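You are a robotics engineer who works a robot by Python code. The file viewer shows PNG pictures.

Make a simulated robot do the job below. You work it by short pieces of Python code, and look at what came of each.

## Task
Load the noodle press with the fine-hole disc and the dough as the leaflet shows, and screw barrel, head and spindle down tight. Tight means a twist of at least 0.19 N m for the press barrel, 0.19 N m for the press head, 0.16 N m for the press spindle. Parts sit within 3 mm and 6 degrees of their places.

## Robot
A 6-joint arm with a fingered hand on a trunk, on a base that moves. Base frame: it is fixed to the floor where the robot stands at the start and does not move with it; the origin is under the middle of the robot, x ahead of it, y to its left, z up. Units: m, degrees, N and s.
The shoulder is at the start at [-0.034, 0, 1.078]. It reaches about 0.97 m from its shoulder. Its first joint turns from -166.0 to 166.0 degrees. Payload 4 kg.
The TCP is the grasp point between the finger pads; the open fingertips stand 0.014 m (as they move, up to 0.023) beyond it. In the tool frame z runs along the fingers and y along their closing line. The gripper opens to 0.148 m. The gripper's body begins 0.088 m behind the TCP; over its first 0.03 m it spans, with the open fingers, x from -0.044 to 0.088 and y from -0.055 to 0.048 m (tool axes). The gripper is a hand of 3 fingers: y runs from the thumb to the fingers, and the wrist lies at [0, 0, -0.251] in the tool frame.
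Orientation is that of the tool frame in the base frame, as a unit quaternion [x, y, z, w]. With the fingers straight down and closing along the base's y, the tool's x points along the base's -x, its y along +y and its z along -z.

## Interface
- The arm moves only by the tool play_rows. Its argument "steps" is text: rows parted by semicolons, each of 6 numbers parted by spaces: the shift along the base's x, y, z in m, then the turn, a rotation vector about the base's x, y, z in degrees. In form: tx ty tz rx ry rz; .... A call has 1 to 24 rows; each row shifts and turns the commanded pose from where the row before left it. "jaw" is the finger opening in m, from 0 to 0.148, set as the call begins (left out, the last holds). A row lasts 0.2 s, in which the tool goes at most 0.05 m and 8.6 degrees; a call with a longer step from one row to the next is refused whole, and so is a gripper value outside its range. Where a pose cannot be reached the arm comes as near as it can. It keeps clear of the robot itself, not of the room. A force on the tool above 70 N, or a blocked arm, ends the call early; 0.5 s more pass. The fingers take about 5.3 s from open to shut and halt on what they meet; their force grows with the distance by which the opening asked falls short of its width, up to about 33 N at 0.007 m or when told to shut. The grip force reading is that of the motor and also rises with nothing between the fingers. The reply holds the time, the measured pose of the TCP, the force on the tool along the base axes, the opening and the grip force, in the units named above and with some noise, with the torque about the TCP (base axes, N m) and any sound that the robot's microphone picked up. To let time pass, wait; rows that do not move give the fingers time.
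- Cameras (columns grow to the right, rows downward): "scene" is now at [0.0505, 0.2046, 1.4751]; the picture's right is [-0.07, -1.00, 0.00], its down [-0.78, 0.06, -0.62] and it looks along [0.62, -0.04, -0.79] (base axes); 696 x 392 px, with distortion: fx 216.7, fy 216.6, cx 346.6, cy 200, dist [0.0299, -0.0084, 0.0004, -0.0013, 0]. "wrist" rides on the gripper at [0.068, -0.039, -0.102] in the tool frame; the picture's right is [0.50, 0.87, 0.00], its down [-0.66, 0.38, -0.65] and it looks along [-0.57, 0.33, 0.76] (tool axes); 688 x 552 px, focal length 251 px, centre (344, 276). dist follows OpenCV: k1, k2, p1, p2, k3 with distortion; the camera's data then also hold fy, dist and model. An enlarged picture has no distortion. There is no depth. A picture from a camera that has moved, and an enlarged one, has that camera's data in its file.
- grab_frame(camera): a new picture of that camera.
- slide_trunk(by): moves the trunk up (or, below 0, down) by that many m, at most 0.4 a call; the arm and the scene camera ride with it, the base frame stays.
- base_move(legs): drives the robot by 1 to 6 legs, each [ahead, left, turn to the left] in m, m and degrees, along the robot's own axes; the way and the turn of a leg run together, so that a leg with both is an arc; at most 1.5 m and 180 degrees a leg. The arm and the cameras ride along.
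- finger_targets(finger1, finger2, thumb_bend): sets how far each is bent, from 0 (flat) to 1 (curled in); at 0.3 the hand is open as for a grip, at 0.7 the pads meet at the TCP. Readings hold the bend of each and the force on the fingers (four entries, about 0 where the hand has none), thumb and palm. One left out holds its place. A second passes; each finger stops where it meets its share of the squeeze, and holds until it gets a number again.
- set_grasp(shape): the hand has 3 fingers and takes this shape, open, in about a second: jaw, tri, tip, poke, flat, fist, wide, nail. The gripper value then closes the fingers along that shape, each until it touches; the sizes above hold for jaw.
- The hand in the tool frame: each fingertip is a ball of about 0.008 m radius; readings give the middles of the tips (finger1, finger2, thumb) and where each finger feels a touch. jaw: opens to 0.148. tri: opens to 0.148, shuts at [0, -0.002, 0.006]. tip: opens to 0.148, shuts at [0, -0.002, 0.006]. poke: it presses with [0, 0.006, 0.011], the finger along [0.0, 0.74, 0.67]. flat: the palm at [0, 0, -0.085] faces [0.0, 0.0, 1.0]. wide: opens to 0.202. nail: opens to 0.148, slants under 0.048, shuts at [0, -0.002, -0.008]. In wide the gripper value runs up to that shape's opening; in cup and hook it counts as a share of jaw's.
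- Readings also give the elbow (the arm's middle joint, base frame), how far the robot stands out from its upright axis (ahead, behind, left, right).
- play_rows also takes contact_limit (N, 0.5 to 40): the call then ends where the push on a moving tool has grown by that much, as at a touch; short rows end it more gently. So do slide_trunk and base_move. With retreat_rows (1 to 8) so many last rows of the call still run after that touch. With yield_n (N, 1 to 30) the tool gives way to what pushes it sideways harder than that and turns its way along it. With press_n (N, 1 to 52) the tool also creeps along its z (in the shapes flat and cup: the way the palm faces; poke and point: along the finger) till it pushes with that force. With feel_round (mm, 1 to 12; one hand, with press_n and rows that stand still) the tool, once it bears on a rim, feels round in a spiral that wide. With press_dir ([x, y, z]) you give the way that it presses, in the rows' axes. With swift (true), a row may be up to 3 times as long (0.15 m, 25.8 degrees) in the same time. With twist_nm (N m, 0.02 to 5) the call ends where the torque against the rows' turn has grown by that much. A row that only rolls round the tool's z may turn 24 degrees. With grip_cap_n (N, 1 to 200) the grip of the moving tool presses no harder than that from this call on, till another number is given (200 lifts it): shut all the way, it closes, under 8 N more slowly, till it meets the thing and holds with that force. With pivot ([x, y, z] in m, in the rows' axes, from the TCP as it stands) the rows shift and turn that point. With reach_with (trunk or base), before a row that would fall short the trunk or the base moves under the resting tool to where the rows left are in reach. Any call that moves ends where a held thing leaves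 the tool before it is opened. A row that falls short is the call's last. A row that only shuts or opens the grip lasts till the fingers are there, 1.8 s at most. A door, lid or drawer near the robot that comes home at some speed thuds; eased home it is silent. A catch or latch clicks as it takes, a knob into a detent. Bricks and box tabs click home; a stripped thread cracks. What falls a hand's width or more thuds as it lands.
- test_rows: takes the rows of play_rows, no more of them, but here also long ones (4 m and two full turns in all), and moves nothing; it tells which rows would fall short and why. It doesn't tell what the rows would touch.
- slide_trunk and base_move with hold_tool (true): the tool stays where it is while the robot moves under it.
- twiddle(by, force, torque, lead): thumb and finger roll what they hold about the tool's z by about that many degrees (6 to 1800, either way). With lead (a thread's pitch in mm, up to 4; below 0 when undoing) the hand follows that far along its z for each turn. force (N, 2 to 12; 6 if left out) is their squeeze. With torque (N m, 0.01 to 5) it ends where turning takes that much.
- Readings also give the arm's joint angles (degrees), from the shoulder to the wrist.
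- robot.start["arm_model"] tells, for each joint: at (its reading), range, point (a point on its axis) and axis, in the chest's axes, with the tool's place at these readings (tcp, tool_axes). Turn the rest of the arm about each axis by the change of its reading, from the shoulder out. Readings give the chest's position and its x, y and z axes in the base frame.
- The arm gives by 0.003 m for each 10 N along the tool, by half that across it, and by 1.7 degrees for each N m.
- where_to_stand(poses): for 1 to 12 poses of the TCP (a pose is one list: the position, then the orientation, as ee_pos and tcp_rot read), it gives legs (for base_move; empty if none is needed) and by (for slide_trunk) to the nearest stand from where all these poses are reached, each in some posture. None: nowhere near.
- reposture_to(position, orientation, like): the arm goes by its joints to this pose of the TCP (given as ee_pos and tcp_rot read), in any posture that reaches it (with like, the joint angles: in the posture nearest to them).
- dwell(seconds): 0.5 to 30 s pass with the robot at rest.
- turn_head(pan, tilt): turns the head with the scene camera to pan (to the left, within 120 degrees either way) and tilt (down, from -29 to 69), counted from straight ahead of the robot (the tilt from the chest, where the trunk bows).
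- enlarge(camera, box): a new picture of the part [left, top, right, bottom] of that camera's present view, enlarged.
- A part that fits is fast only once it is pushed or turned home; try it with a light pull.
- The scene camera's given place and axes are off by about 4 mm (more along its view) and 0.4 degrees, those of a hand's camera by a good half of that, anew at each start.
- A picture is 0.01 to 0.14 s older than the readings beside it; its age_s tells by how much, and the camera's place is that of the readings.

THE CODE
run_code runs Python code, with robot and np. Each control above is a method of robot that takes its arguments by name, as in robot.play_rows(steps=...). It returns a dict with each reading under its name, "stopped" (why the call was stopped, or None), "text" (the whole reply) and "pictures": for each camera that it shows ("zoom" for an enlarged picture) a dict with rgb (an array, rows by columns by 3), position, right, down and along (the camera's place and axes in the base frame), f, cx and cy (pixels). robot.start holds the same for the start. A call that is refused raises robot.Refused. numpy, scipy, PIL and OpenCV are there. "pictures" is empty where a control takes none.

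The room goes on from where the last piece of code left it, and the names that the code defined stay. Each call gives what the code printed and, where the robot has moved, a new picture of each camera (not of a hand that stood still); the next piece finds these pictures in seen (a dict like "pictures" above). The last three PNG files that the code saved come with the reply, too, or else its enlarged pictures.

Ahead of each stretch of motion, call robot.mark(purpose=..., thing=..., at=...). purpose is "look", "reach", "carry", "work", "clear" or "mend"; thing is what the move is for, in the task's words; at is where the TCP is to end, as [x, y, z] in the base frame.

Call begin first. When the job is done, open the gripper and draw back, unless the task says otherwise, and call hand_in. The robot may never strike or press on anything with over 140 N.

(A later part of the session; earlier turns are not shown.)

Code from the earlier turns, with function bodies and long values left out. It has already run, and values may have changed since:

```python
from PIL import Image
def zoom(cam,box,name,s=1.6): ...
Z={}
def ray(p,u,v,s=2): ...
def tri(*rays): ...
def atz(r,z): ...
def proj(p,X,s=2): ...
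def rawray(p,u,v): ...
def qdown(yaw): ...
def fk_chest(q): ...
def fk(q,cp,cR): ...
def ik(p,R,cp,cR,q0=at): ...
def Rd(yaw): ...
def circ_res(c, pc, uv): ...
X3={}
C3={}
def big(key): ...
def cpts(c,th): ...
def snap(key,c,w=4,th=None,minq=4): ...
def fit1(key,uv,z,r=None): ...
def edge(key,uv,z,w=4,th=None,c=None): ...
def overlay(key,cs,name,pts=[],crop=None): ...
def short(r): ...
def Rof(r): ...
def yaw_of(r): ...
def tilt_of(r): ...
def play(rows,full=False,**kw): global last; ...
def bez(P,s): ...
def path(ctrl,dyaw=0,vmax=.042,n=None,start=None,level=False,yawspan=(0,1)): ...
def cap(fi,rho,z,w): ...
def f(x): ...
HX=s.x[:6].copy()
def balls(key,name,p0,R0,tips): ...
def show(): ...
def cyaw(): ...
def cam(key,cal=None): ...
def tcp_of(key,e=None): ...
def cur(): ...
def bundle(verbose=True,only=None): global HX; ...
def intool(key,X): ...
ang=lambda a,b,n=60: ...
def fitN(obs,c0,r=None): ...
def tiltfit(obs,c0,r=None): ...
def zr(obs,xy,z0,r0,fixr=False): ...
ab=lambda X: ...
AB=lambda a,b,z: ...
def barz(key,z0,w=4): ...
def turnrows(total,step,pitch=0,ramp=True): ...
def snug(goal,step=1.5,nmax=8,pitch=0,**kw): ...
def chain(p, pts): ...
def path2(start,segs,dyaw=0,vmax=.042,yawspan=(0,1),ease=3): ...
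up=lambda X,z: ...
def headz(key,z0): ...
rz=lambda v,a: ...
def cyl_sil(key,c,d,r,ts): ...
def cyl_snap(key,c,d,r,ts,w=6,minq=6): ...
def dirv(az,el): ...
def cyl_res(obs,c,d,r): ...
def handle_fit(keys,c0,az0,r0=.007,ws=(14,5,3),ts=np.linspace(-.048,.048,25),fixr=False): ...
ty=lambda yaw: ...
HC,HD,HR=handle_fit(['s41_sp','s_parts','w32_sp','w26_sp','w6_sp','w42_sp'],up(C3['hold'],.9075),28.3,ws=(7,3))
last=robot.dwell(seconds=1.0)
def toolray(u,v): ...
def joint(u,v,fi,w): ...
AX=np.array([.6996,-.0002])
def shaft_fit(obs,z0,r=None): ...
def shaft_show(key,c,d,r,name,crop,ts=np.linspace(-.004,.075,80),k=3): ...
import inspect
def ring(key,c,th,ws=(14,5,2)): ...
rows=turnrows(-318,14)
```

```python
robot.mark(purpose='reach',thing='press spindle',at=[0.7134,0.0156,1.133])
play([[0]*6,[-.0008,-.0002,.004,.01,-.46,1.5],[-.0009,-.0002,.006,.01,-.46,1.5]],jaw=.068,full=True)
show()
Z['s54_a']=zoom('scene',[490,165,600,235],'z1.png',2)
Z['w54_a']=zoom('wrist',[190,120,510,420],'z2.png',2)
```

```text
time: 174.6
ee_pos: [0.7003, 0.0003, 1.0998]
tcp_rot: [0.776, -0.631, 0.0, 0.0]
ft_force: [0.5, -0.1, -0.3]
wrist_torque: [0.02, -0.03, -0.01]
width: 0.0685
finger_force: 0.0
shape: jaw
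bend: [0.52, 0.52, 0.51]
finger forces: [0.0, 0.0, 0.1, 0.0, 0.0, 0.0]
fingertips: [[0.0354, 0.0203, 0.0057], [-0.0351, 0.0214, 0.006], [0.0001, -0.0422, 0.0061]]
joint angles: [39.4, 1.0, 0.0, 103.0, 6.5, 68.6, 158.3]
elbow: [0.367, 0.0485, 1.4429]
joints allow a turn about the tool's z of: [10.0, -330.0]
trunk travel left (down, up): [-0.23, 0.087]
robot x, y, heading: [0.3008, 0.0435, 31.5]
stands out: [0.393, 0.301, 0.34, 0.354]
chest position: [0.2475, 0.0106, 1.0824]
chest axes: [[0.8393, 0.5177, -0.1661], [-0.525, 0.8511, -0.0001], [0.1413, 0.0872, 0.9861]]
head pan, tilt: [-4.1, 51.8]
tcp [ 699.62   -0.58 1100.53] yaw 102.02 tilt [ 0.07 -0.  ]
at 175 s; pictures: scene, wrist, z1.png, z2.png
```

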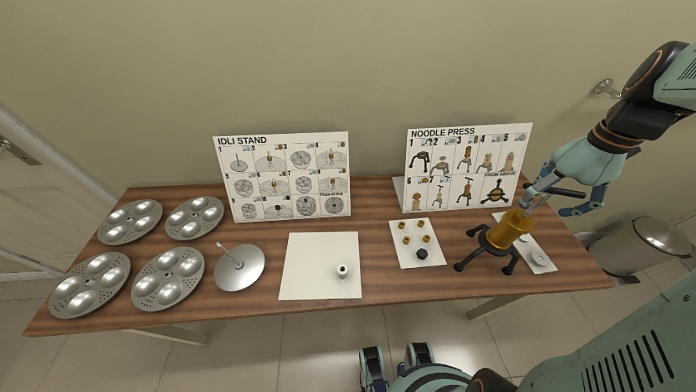

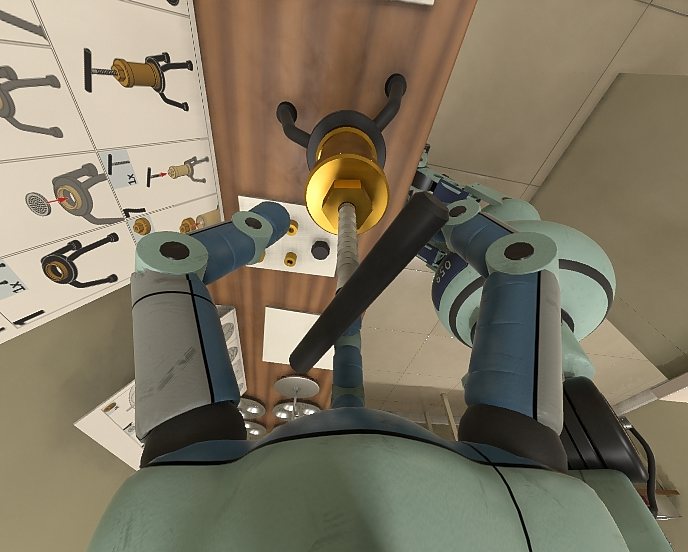

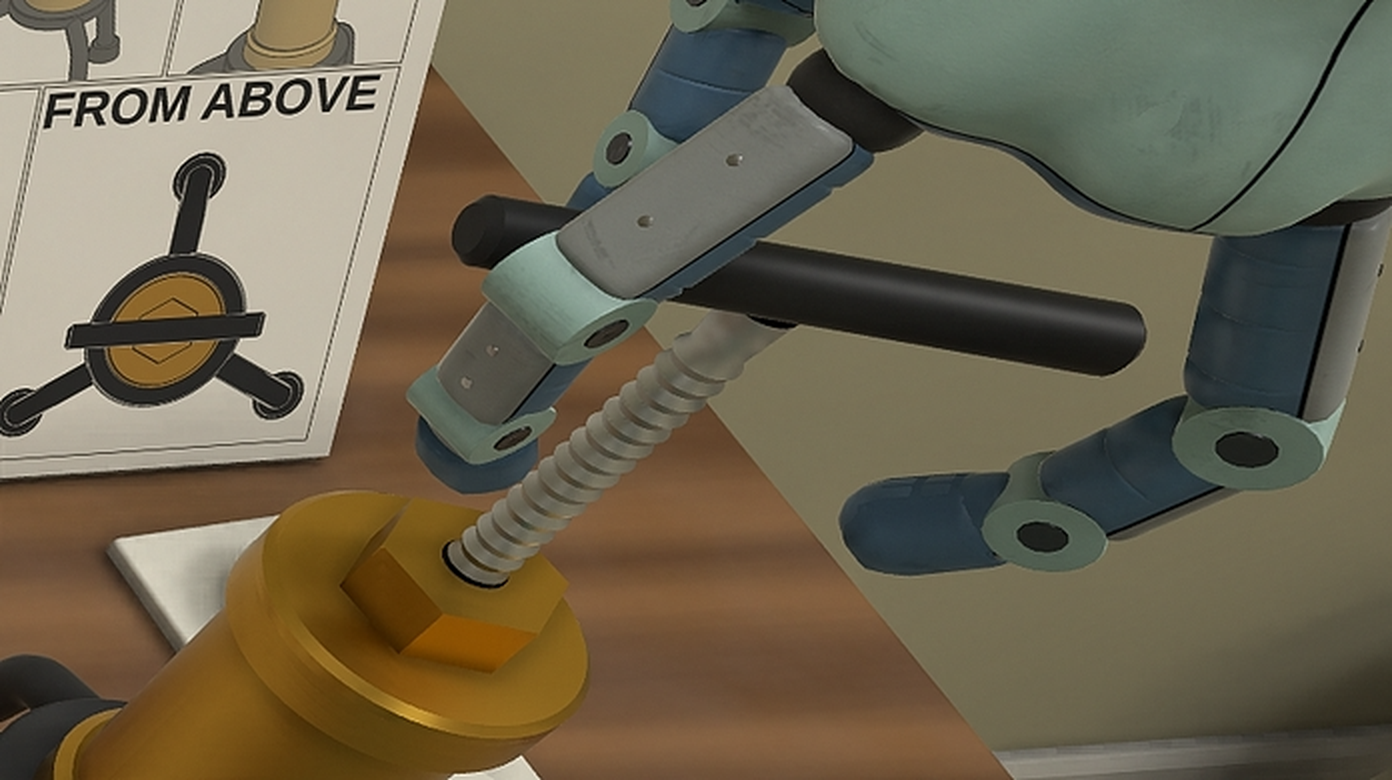

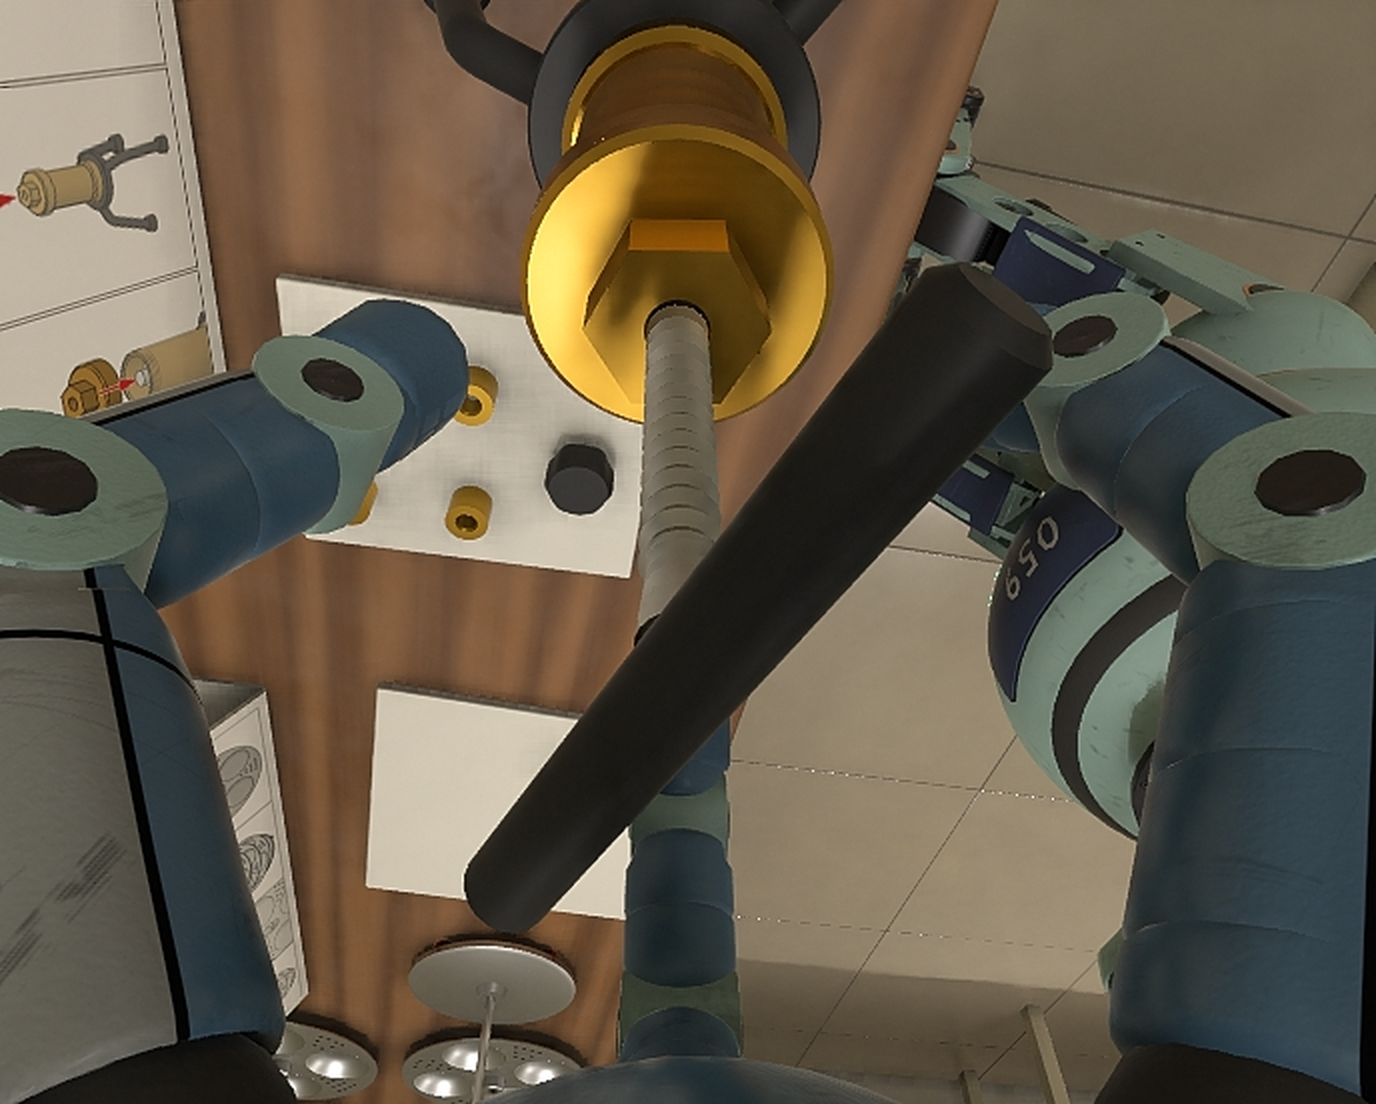

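```python
RT=.0415
def uv2(a): return np.array([np.cos(np.radians(a)),np.sin(np.radians(a)),0])
def unwind(total,shift,lift):
    rows=[[0,0,z,0,0,0] for z in lift]
    t=np.array(turnrows(total,23.3));t[:,:3]=np.outer(t[:,5]/total,shift)
    return rows+t.tolist()
rows=unwind(276.5,RT/2*uv2(48.5),[.008,.016,.018,.012,.006])
try:
    play(rows)
except robot.Refused as e: print('refused',e)
p,R=show()
Z['s55_a']=zoom('scene',[495,150,615,230],'z1.png',2)
Z['w55_a']=zoom('wrist',[190,110,510,410],'z2.png',2)
print(last['fingertips'],[np.round((p+R@np.array(t))*1e3,1) for t in last['fingertips']])
```

```text
t 178.5 stop None pos [0.7127, 0.015, 1.1601] yaw/tilt 18.53 [0.08 0.24] F [-0.2, 0.4, 1.0] T [0.01, 0.02, -0.03] w 0.0685 ff 0.1 q7 -115.8
tcp [ 712.15   13.88 1160.83] yaw 18.64 tilt [0.04 0.28]
[[0.0354, 0.0203, 0.0057], [-0.0351, 0.0214, 0.006], [0.0001, -0.0422, 0.0061]] [array([ 672.1,   21.8, 1155.1]), array([ 738.6,   45.4, 1155. ]), array([ 725.5,  -26.1, 1154.5])]
at 178 s; pictures: scene, wrist, z1.png, z2.png
```

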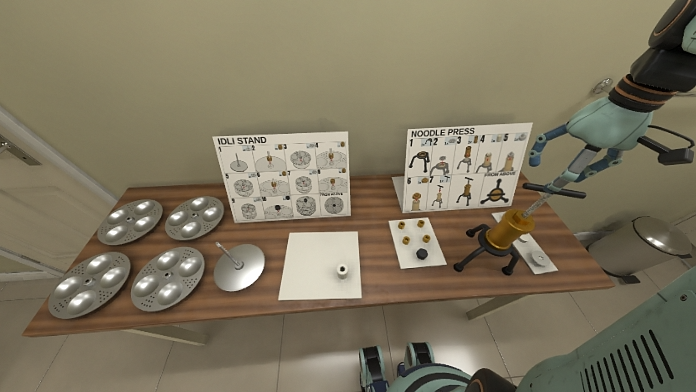

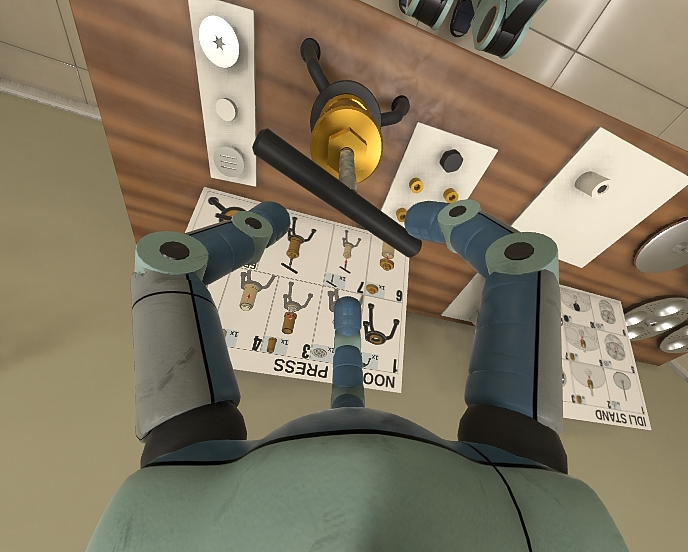

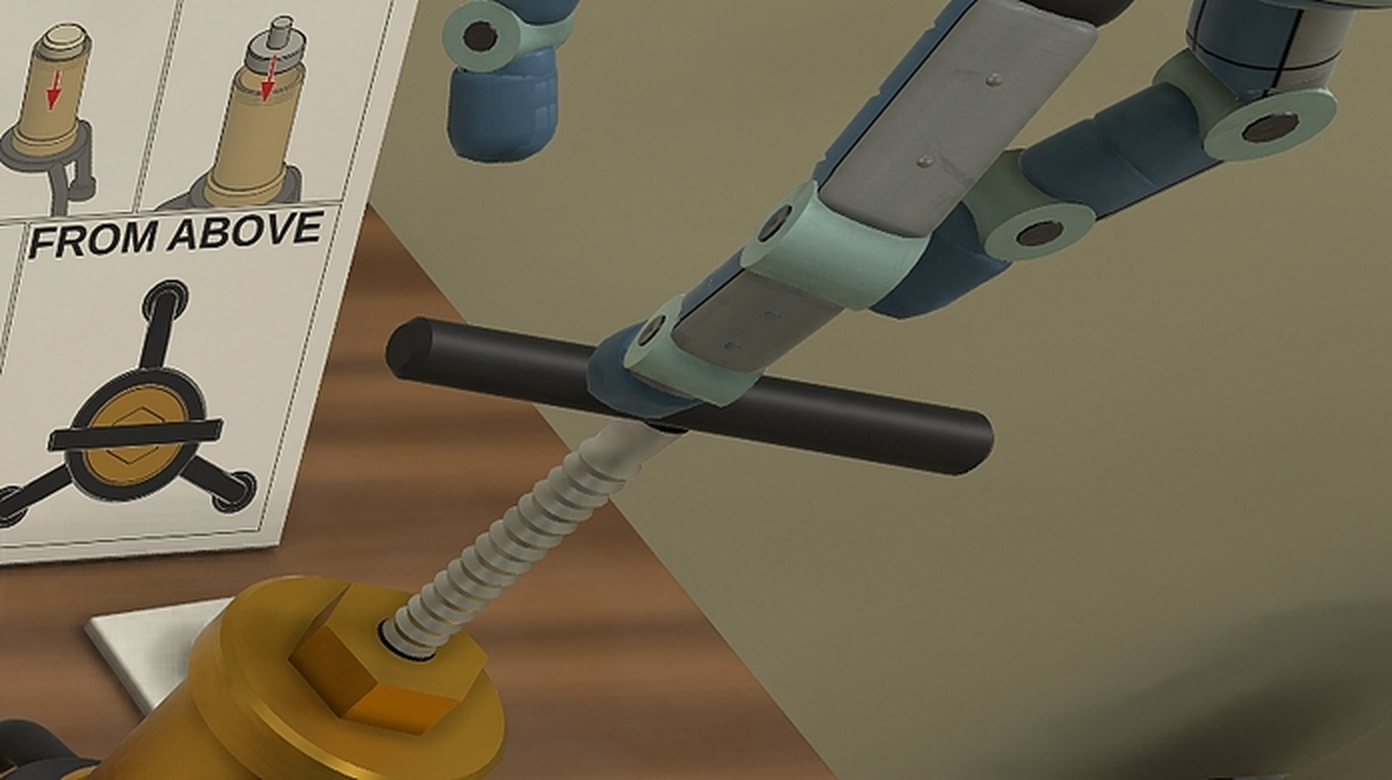

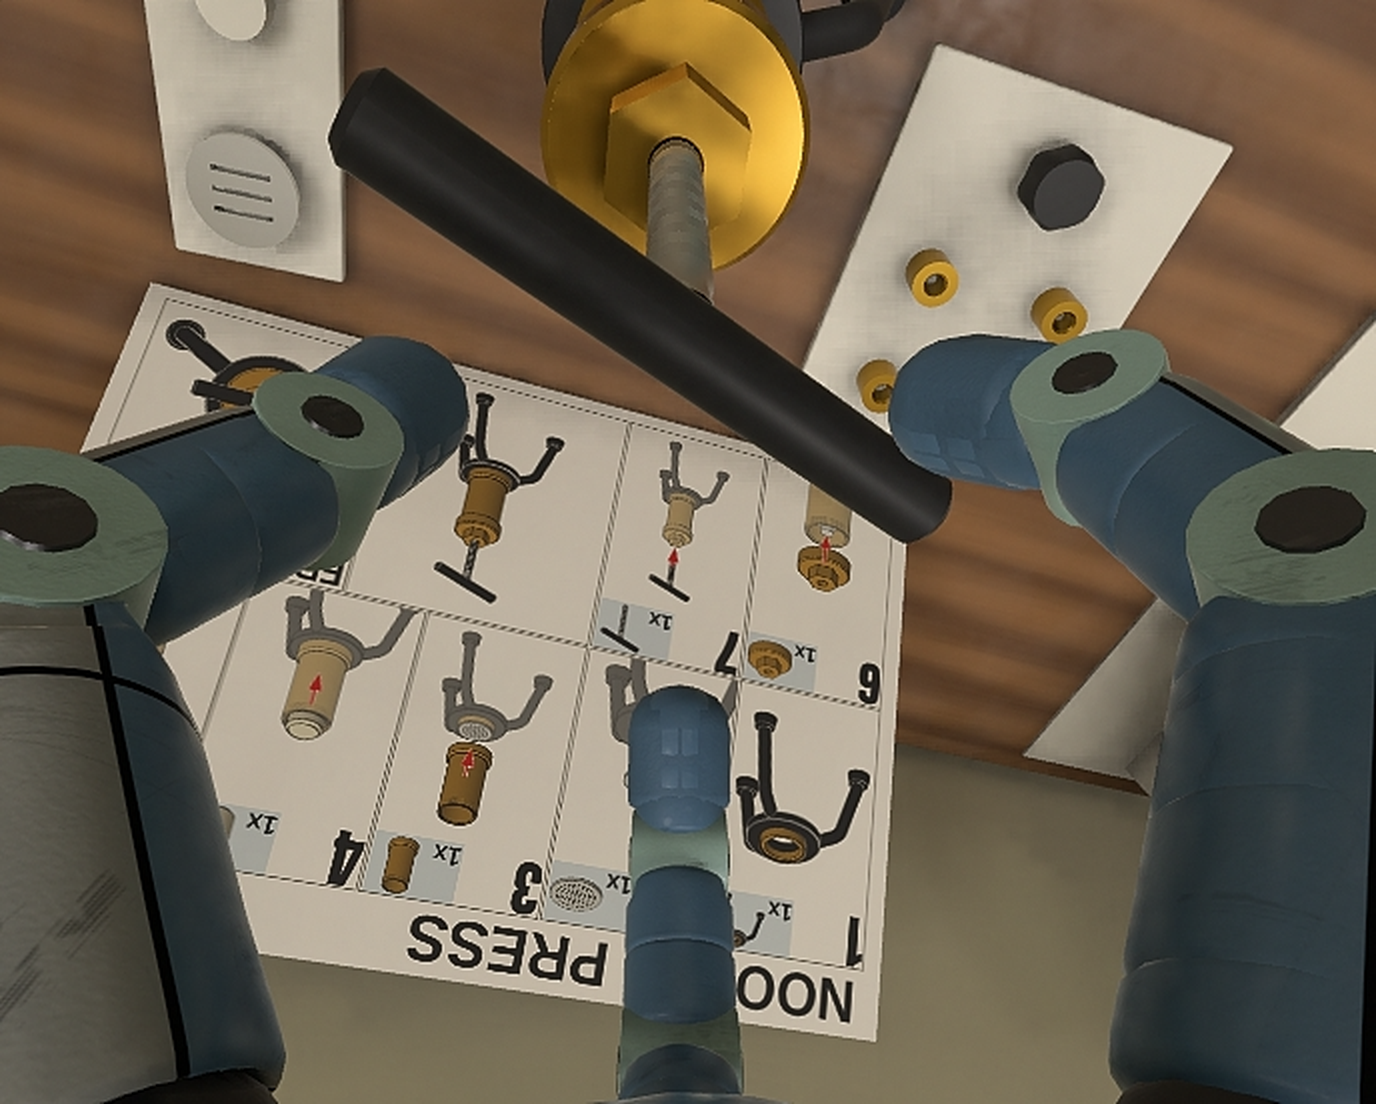

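```python
c,d,r=handle_fit(['w55_a'],np.array([AX[0],AX[1],1.128]),102.4,r0=HR,fixr=True,ws=(14,6,3))
p,R=tcp_of('w55_a');n=np.cross([0,0,1],d)
print(p*1e3,[ (round(float((p+R@np.array(t)-c)@n*1e3),1),round(float((p+R@np.array(t)-c)@d*1e3),1)) for t in last['fingertips']])
Z['w55_l']=zoom('wrist',[270,195,335,257],'z1.png',2)
print(list(X3.keys()))
print({k:np.round(v,4) for k,v in C3.items()})
```

```text
handle [ 698.9781   -0.3367 1128.1415] az 102.72143513800009 el 0.7133130236037724 r 6.9325134895153475 [('w55_a', 48, 0.02)]
[ 712.1456   13.8775 1160.8294] [(21.3, 27.9), (-48.7, 36.2), (-20.2, -30.7)]
['star', 'fine', 'slot', 'sp1', 'sp2', 'sp3', 'sp4', 'leafc', 'leafi', 'ptop', 'htop', 'dtop', 'm1', 'm2', 'm3', 'm4', 'hex1', 'hex2', 'd6', 'd7']
{'seat_in': array([ 0.6993, -0.0001,  0.917 ,  0.0209]), 'disc': array([ 0.8304, -0.1217,  0.8219,  0.0245]), 'bar_in': array([0.781 , 0.388 , 0.9016, 0.0235]), 'disc6': array([ 0.6997, -0.001 ,  0.9617,  0.0244]), 'seat_out': array([ 0.6993, -0.0001,  0.9189,  0.0275]), 'disc7': array([0.699 , 0.0007, 0.9309, 0.0244]), 'disc8': array([ 0.6989, -0.0005,  0.9276,  0.0244]), 'disc9': array([ 0.6992, -0.0008,  0.9206,  0.0245]), 'bar_col': array([0.7807, 0.388 , 0.8111, 0.0325]), 'plate': array([ 0.6993, -0.0001,  0.9088,  0.0429]), 'col13': array([0.6994, 0.0001, 0.9588, 0.0325]), 'top13': array([ 0.6991, -0.0004,  1.049 ,  0.0234]), 'hhole': array([0.4012, 0.414 , 0.8394, 0.0065]), 'hold': array([0.4433, 0.3643, 0.8484, 0.016 ]), 'dough': array([0.5247, 0.4385, 0.8615, 0.0174]), 'lip': array([ 0.6997, -0.0004,  1.012 ,  0.0235]), 'colF': array([ 0.6995, -0.0003,  0.9219,  0.0325]), 'd23': array([0.7025, 0.0008, 1.0955, 0.0175]), 'db23': array([0.7026, 0.0016, 1.0444, 0.0215]), 'pis': array([0.4034, 0.5091, 0.8203, 0.0228]),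 'stem': array([0.4034, 0.5091, 0.8403, 0.008 ]), 'pb29': array([ 0.6997, -0.0005,  1.0348,  0.0229]), 'st29': array([ 0.7004, -0.0009,  1.0662,  0.008 ]), 'htopc': array([0.4012, 0.414 , 0.8234, 0.031 ]), 'rim': array([ 0.6994, -0.0003,  1.014 ,  0.0269]), 'h34': array([0.7015, 0.0001, 1.051 , 0.0309]), 'hh34': array([0.7016, 0.    , 1.0669, 0.0065]), 'holeF': array([ 0.6997, -0.0005,  1.0353,  0.0065]), 'headF': array([ 0.6996, -0.0003,  1.0196,  0.031 ]), 'holdin': array([0.4433, 0.3643, 0.8484, 0.0088])}
at 178 s; pictures: z1.png
```

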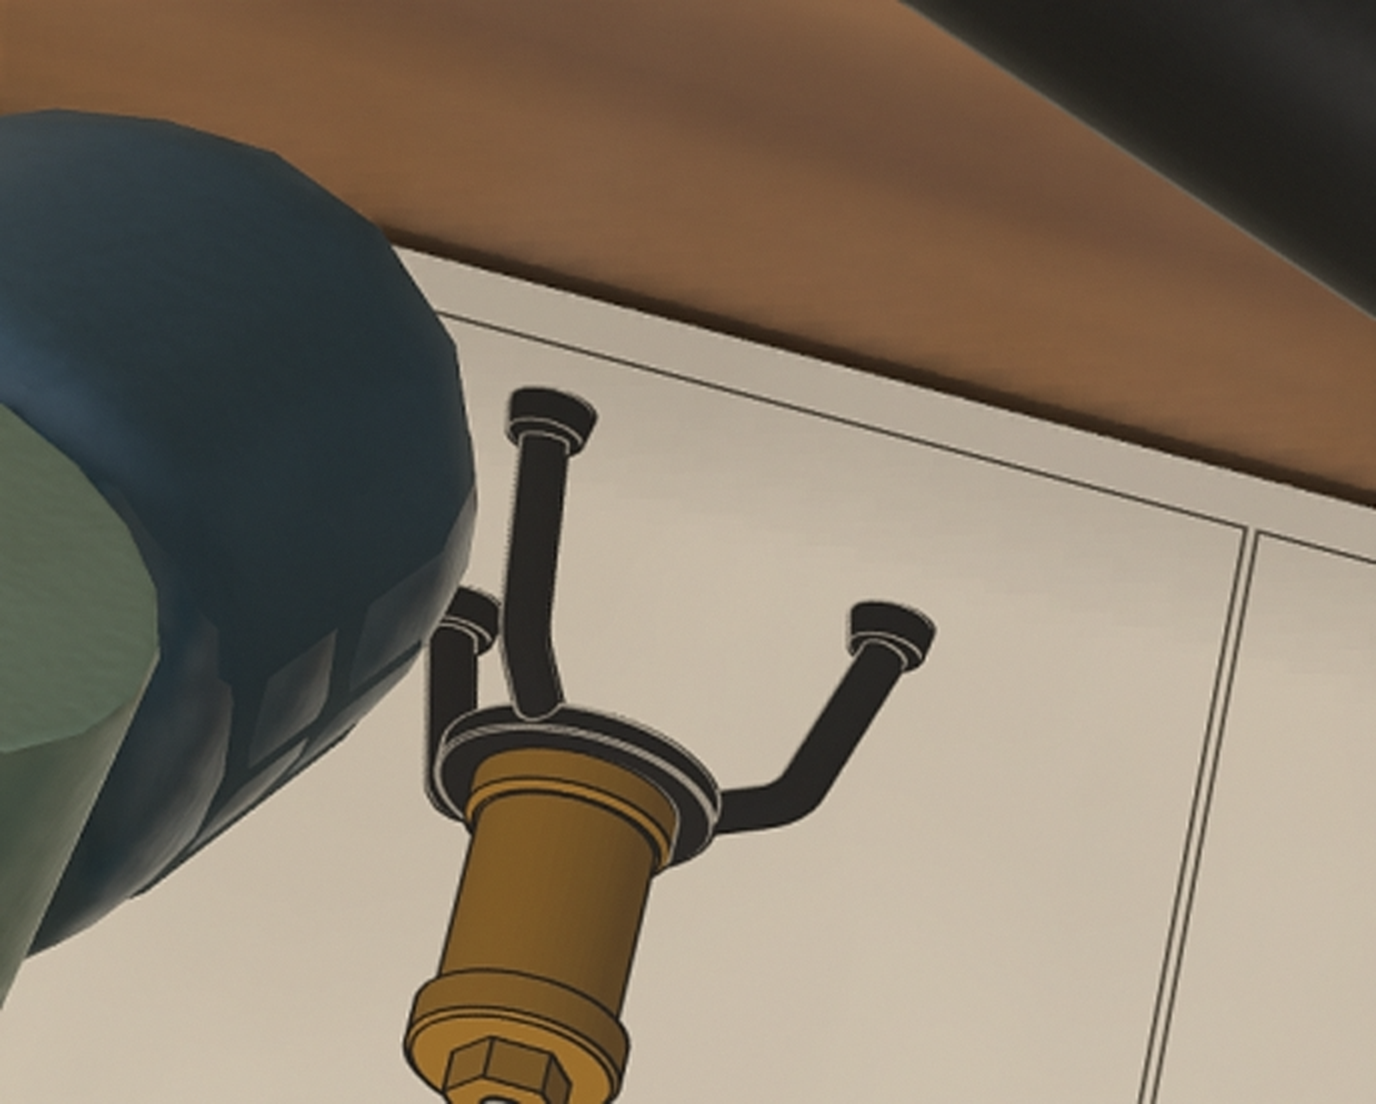

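```python
Z['w55_l']=zoom('wrist',[255,203,345,285],'z1.png',2)
Z['s55_l']=zoom('scene',[445,172,485,212],'z2.png',2)
print(X3['leafc'],X3['leafi'])
```

```text
[0.7515 0.272  0.8035] [0.7585 0.2656 0.8097]
at 178 s; pictures: z1.png, z2.png
```

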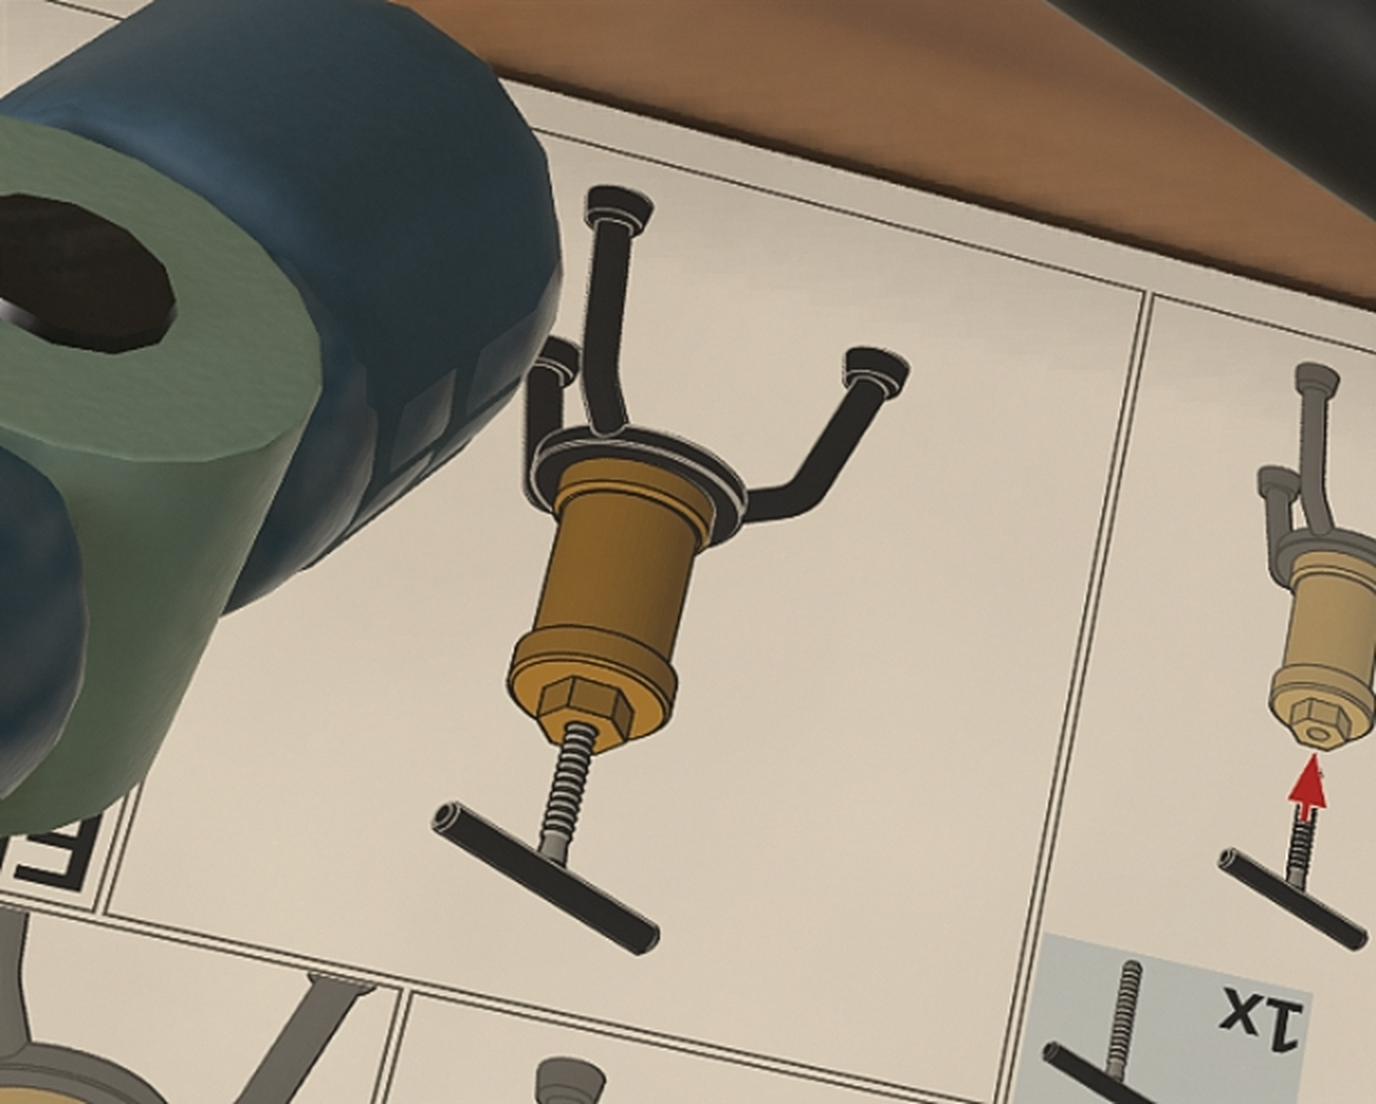

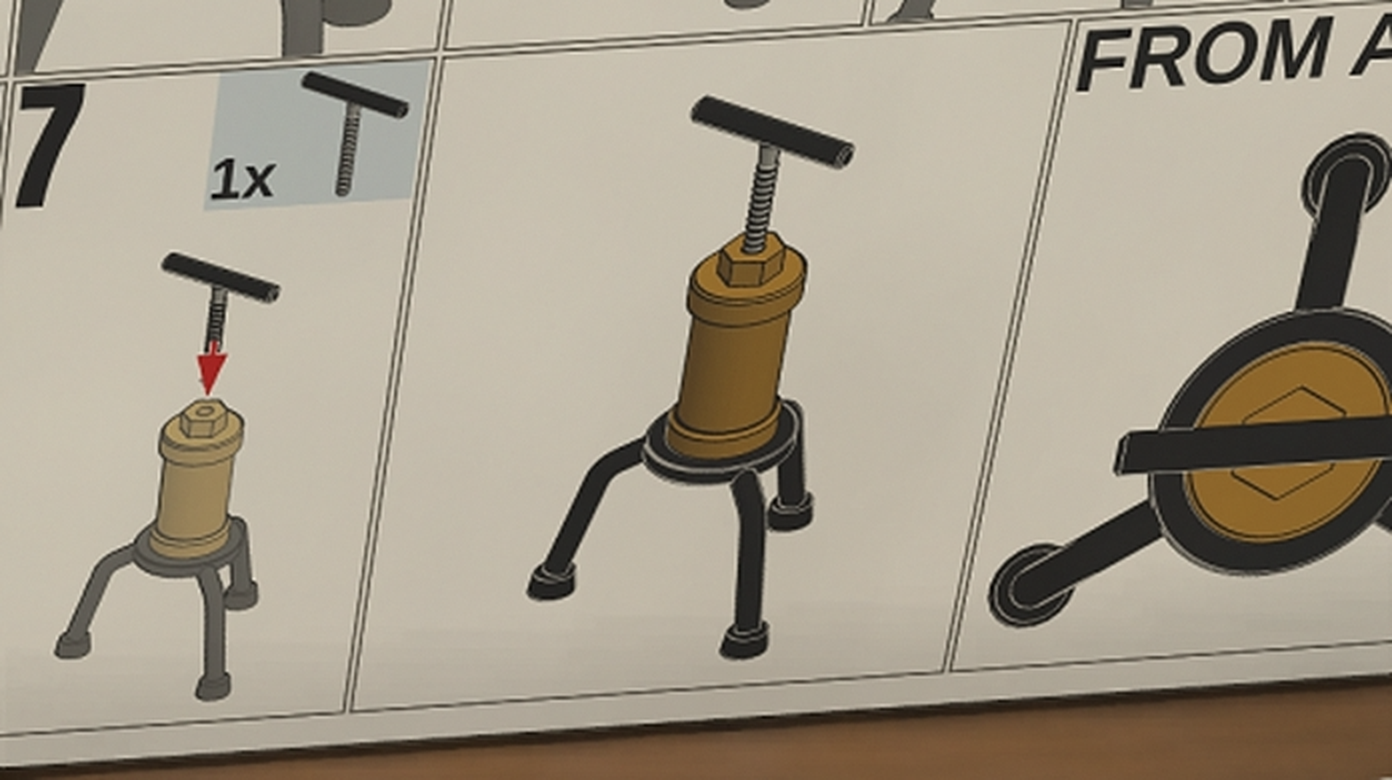

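```python
a=Image.fromarray(big('w55_l').astype(np.uint8)).crop((500,690,650,900)).rotate(180).resize((750,1050),Image.LANCZOS)
b=Image.fromarray(big('s54_a').astype(np.uint8)).crop((420,230,840,630)).rotate(45).resize((1100,1050),Image.LANCZOS).crop((300,0,850,1050))
im=Image.new('RGB',(1300,1050));im.paste(a,(0,0));im.paste(b,(750,0));im.save('z1.png')
```

```text
at 178 s; pictures: z1.png
```

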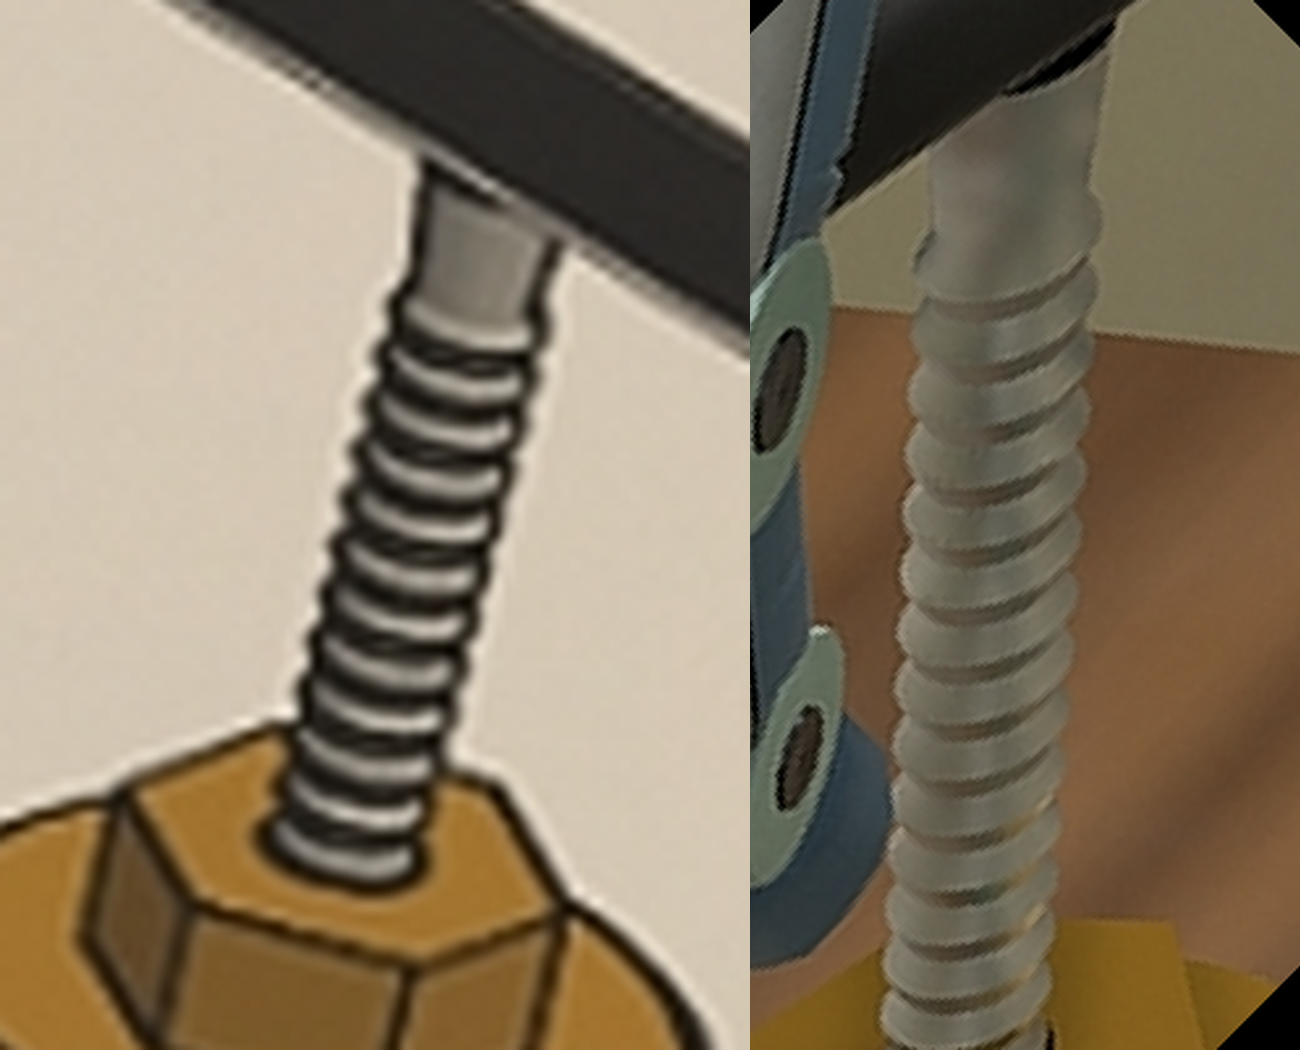

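```python
YAW=18.5;GAP=210
piv=lambda: (RT/2*uv2(YAW+GAP)).tolist()
play([[.0002,.0005,-.008,0,0,0],[.0001,.0005,-.011,0,0,0],[0,0,-.008,0,0,-3]],pivot=piv(),contact_limit=4);YAW-=3
if not last['stopped']:
    robot.mark(purpose='work',thing='press spindle',at=(np.r_[AX[:2],1.129]-RT/2*uv2(YAW-278+GAP)).tolist())
    play(turnrows(-278,12.5,.005),pivot=piv(),twist_nm=.14,contact_limit=5,full=True)
    if not last['stopped']: YAW-=278
show()
Z['s56_a']=zoom('scene',[490,160,610,240],'z1.png',2)
Z['w56_a']=zoom('wrist',[190,90,510,390],'z2.png',2)
Z['s56_f']=zoom('scene',[450,195,560,280],'z3.png',2)
```

```text
t 180.0 stop None pos [0.7145, 0.0148, 1.132] yaw/tilt 15.4 [-0.03  0.23] F [0.1, -0.6, -0.4] T [0.01, -0.01, 0.03] w 0.0685 ff 0.0 q7 -112.6
Traceback (most recent call last):
  File "code97", line 6, in <module>
    play(turnrows(-278,12.5,.005),pivot=piv(),twist_nm=.14,contact_limit=5,full=True)
    ~~~~^^^^^^^^^^^^^^^^^^^^^^^^^^^^^^^^^^^^^^^^^^^^^^^^^^^^^^^^^^^^^^^^^^^^^^^^^^^^^
  File "code13", line 12, in play
    last=robot.play_rows(steps='; '.join(' '.join('%.5f'%v for v in row) for row in rows),**kw)
Refused: row 2 steps farther than a row can; nothing moved
at 180 s; pictures: scene, wrist
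```

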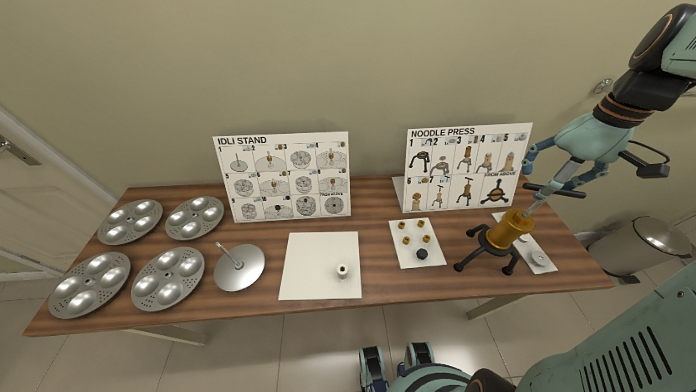

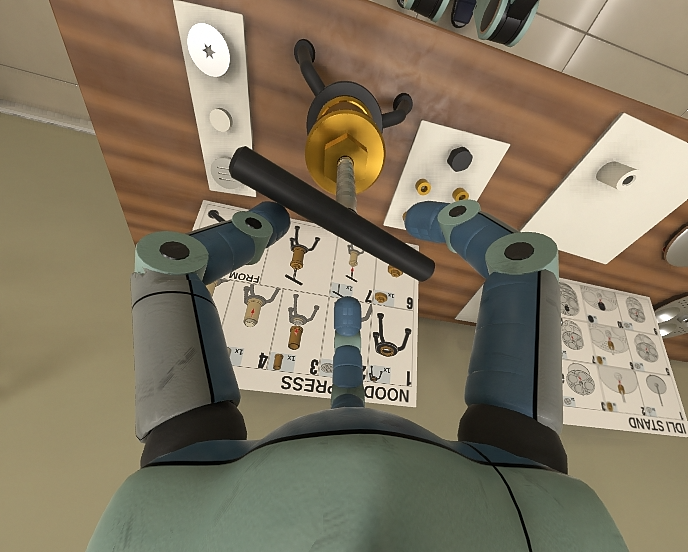

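```python
def gaps(key,z,az,ws=(25,10,4),ts=np.linspace(-.048,.048,25)):
    c,d,r=handle_fit([key],np.array([AX[0],AX[1],z]),az,r0=HR,fixr=True,ws=ws,ts=ts)
    p,R=tcp_of(key);n=np.cross([0,0,1],d)
    print('tips (across, along, up):',[np.round([(q:=p+R@np.array(t)-c)@n*1e3,q@d*1e3,q[2]*1e3],1).tolist() for t in last['fingertips']])
    return c,d
Z['w56_a']=zoom('wrist',[190,90,510,390],'z2.png',2)
gaps('w56_a',1.128,102.5)
rows=[[0,0,-.005*a/360,0,0,-a] for a in [4,5]+[8.4]*10]
play(rows,pivot=piv(),twist_nm=.14,contact_limit=5,full=True)
if not last['stopped']: YAW-=93
show()
Z['s57_a']=zoom('scene',[490,160,610,240],'z1.png',2)
Z['w57_a']=zoom('wrist',[190,90,510,390],'z2.png',2)
Z['s57_f']=zoom('scene',[450,195,560,280],'z3.png',2)
```

```text
numpy/_core/fromnumeric.py:3860: RuntimeWarning: Mean of empty slice.
  return _methods._mean(a, axis=axis, dtype=dtype,
numpy/_core/_methods.py:144: RuntimeWarning: invalid value encountered in scalar divide
  ret = ret.dtype.type(ret / rcount)
handle [ 643.2518  -12.6921 1235.2782] az 104.36184298510386 el 4.196339863327466 r 6.9325134895153475 [('w56_a', 0, nan)]
tips (across, along, up): [[-38.8, 21.6, -108.4], [-109.1, 23.9, -108.6], [-75.1, -40.2, -108.9]]
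time: 182.9
ee_pos: [0.7155, -0.0147, 1.1308]
tcp_rot: [0.626, 0.779, 0.001, 0.001]
ft_force: [0.1, -0.9, -0.4]
wrist_torque: [0.03, -0.06, 0.05]
width: 0.0684
finger_force: 0.1
shape: jaw
bend: [0.52, 0.52, 0.51]
finger forces: [0.1, 0.0, 0.0, 0.0, 1.1, 0.0]
fingertips: [[0.0374, 0.0204, 0.0062], [-0.0351, 0.0214, 0.006], [0.0001, -0.0422, 0.0061]]
touch: [-, -, [0.0074, -0.0443, 0.0026]]
joint angles: [41.8, 2.3, 0.0, 96.4, 6.7, 74.1, -23.9]
elbow: [0.3775, 0.0472, 1.4391]
joints allow a turn about the tool's z of: [190.0, -140.0]
trunk travel left (down, up): [-0.23, 0.087]
robot x, y, heading: [0.3009, 0.0435, 31.5]
stands out: [0.384, 0.301, 0.34, 0.343]
chest position: [0.2477, 0.0104, 1.0825]
chest axes: [[0.8393, 0.5177, -0.1661], [-0.525, 0.8511, 0.0001], [0.1414, 0.0871, 0.9861]]
head pan, tilt: [-4.1, 51.8]
tcp [ 712.15  -15.47 1131.65] yaw -77.67 tilt [ 0.19 -0.07]
at 183 s; pictures: scene, wrist, z1.png, z2.png, z3.png
```

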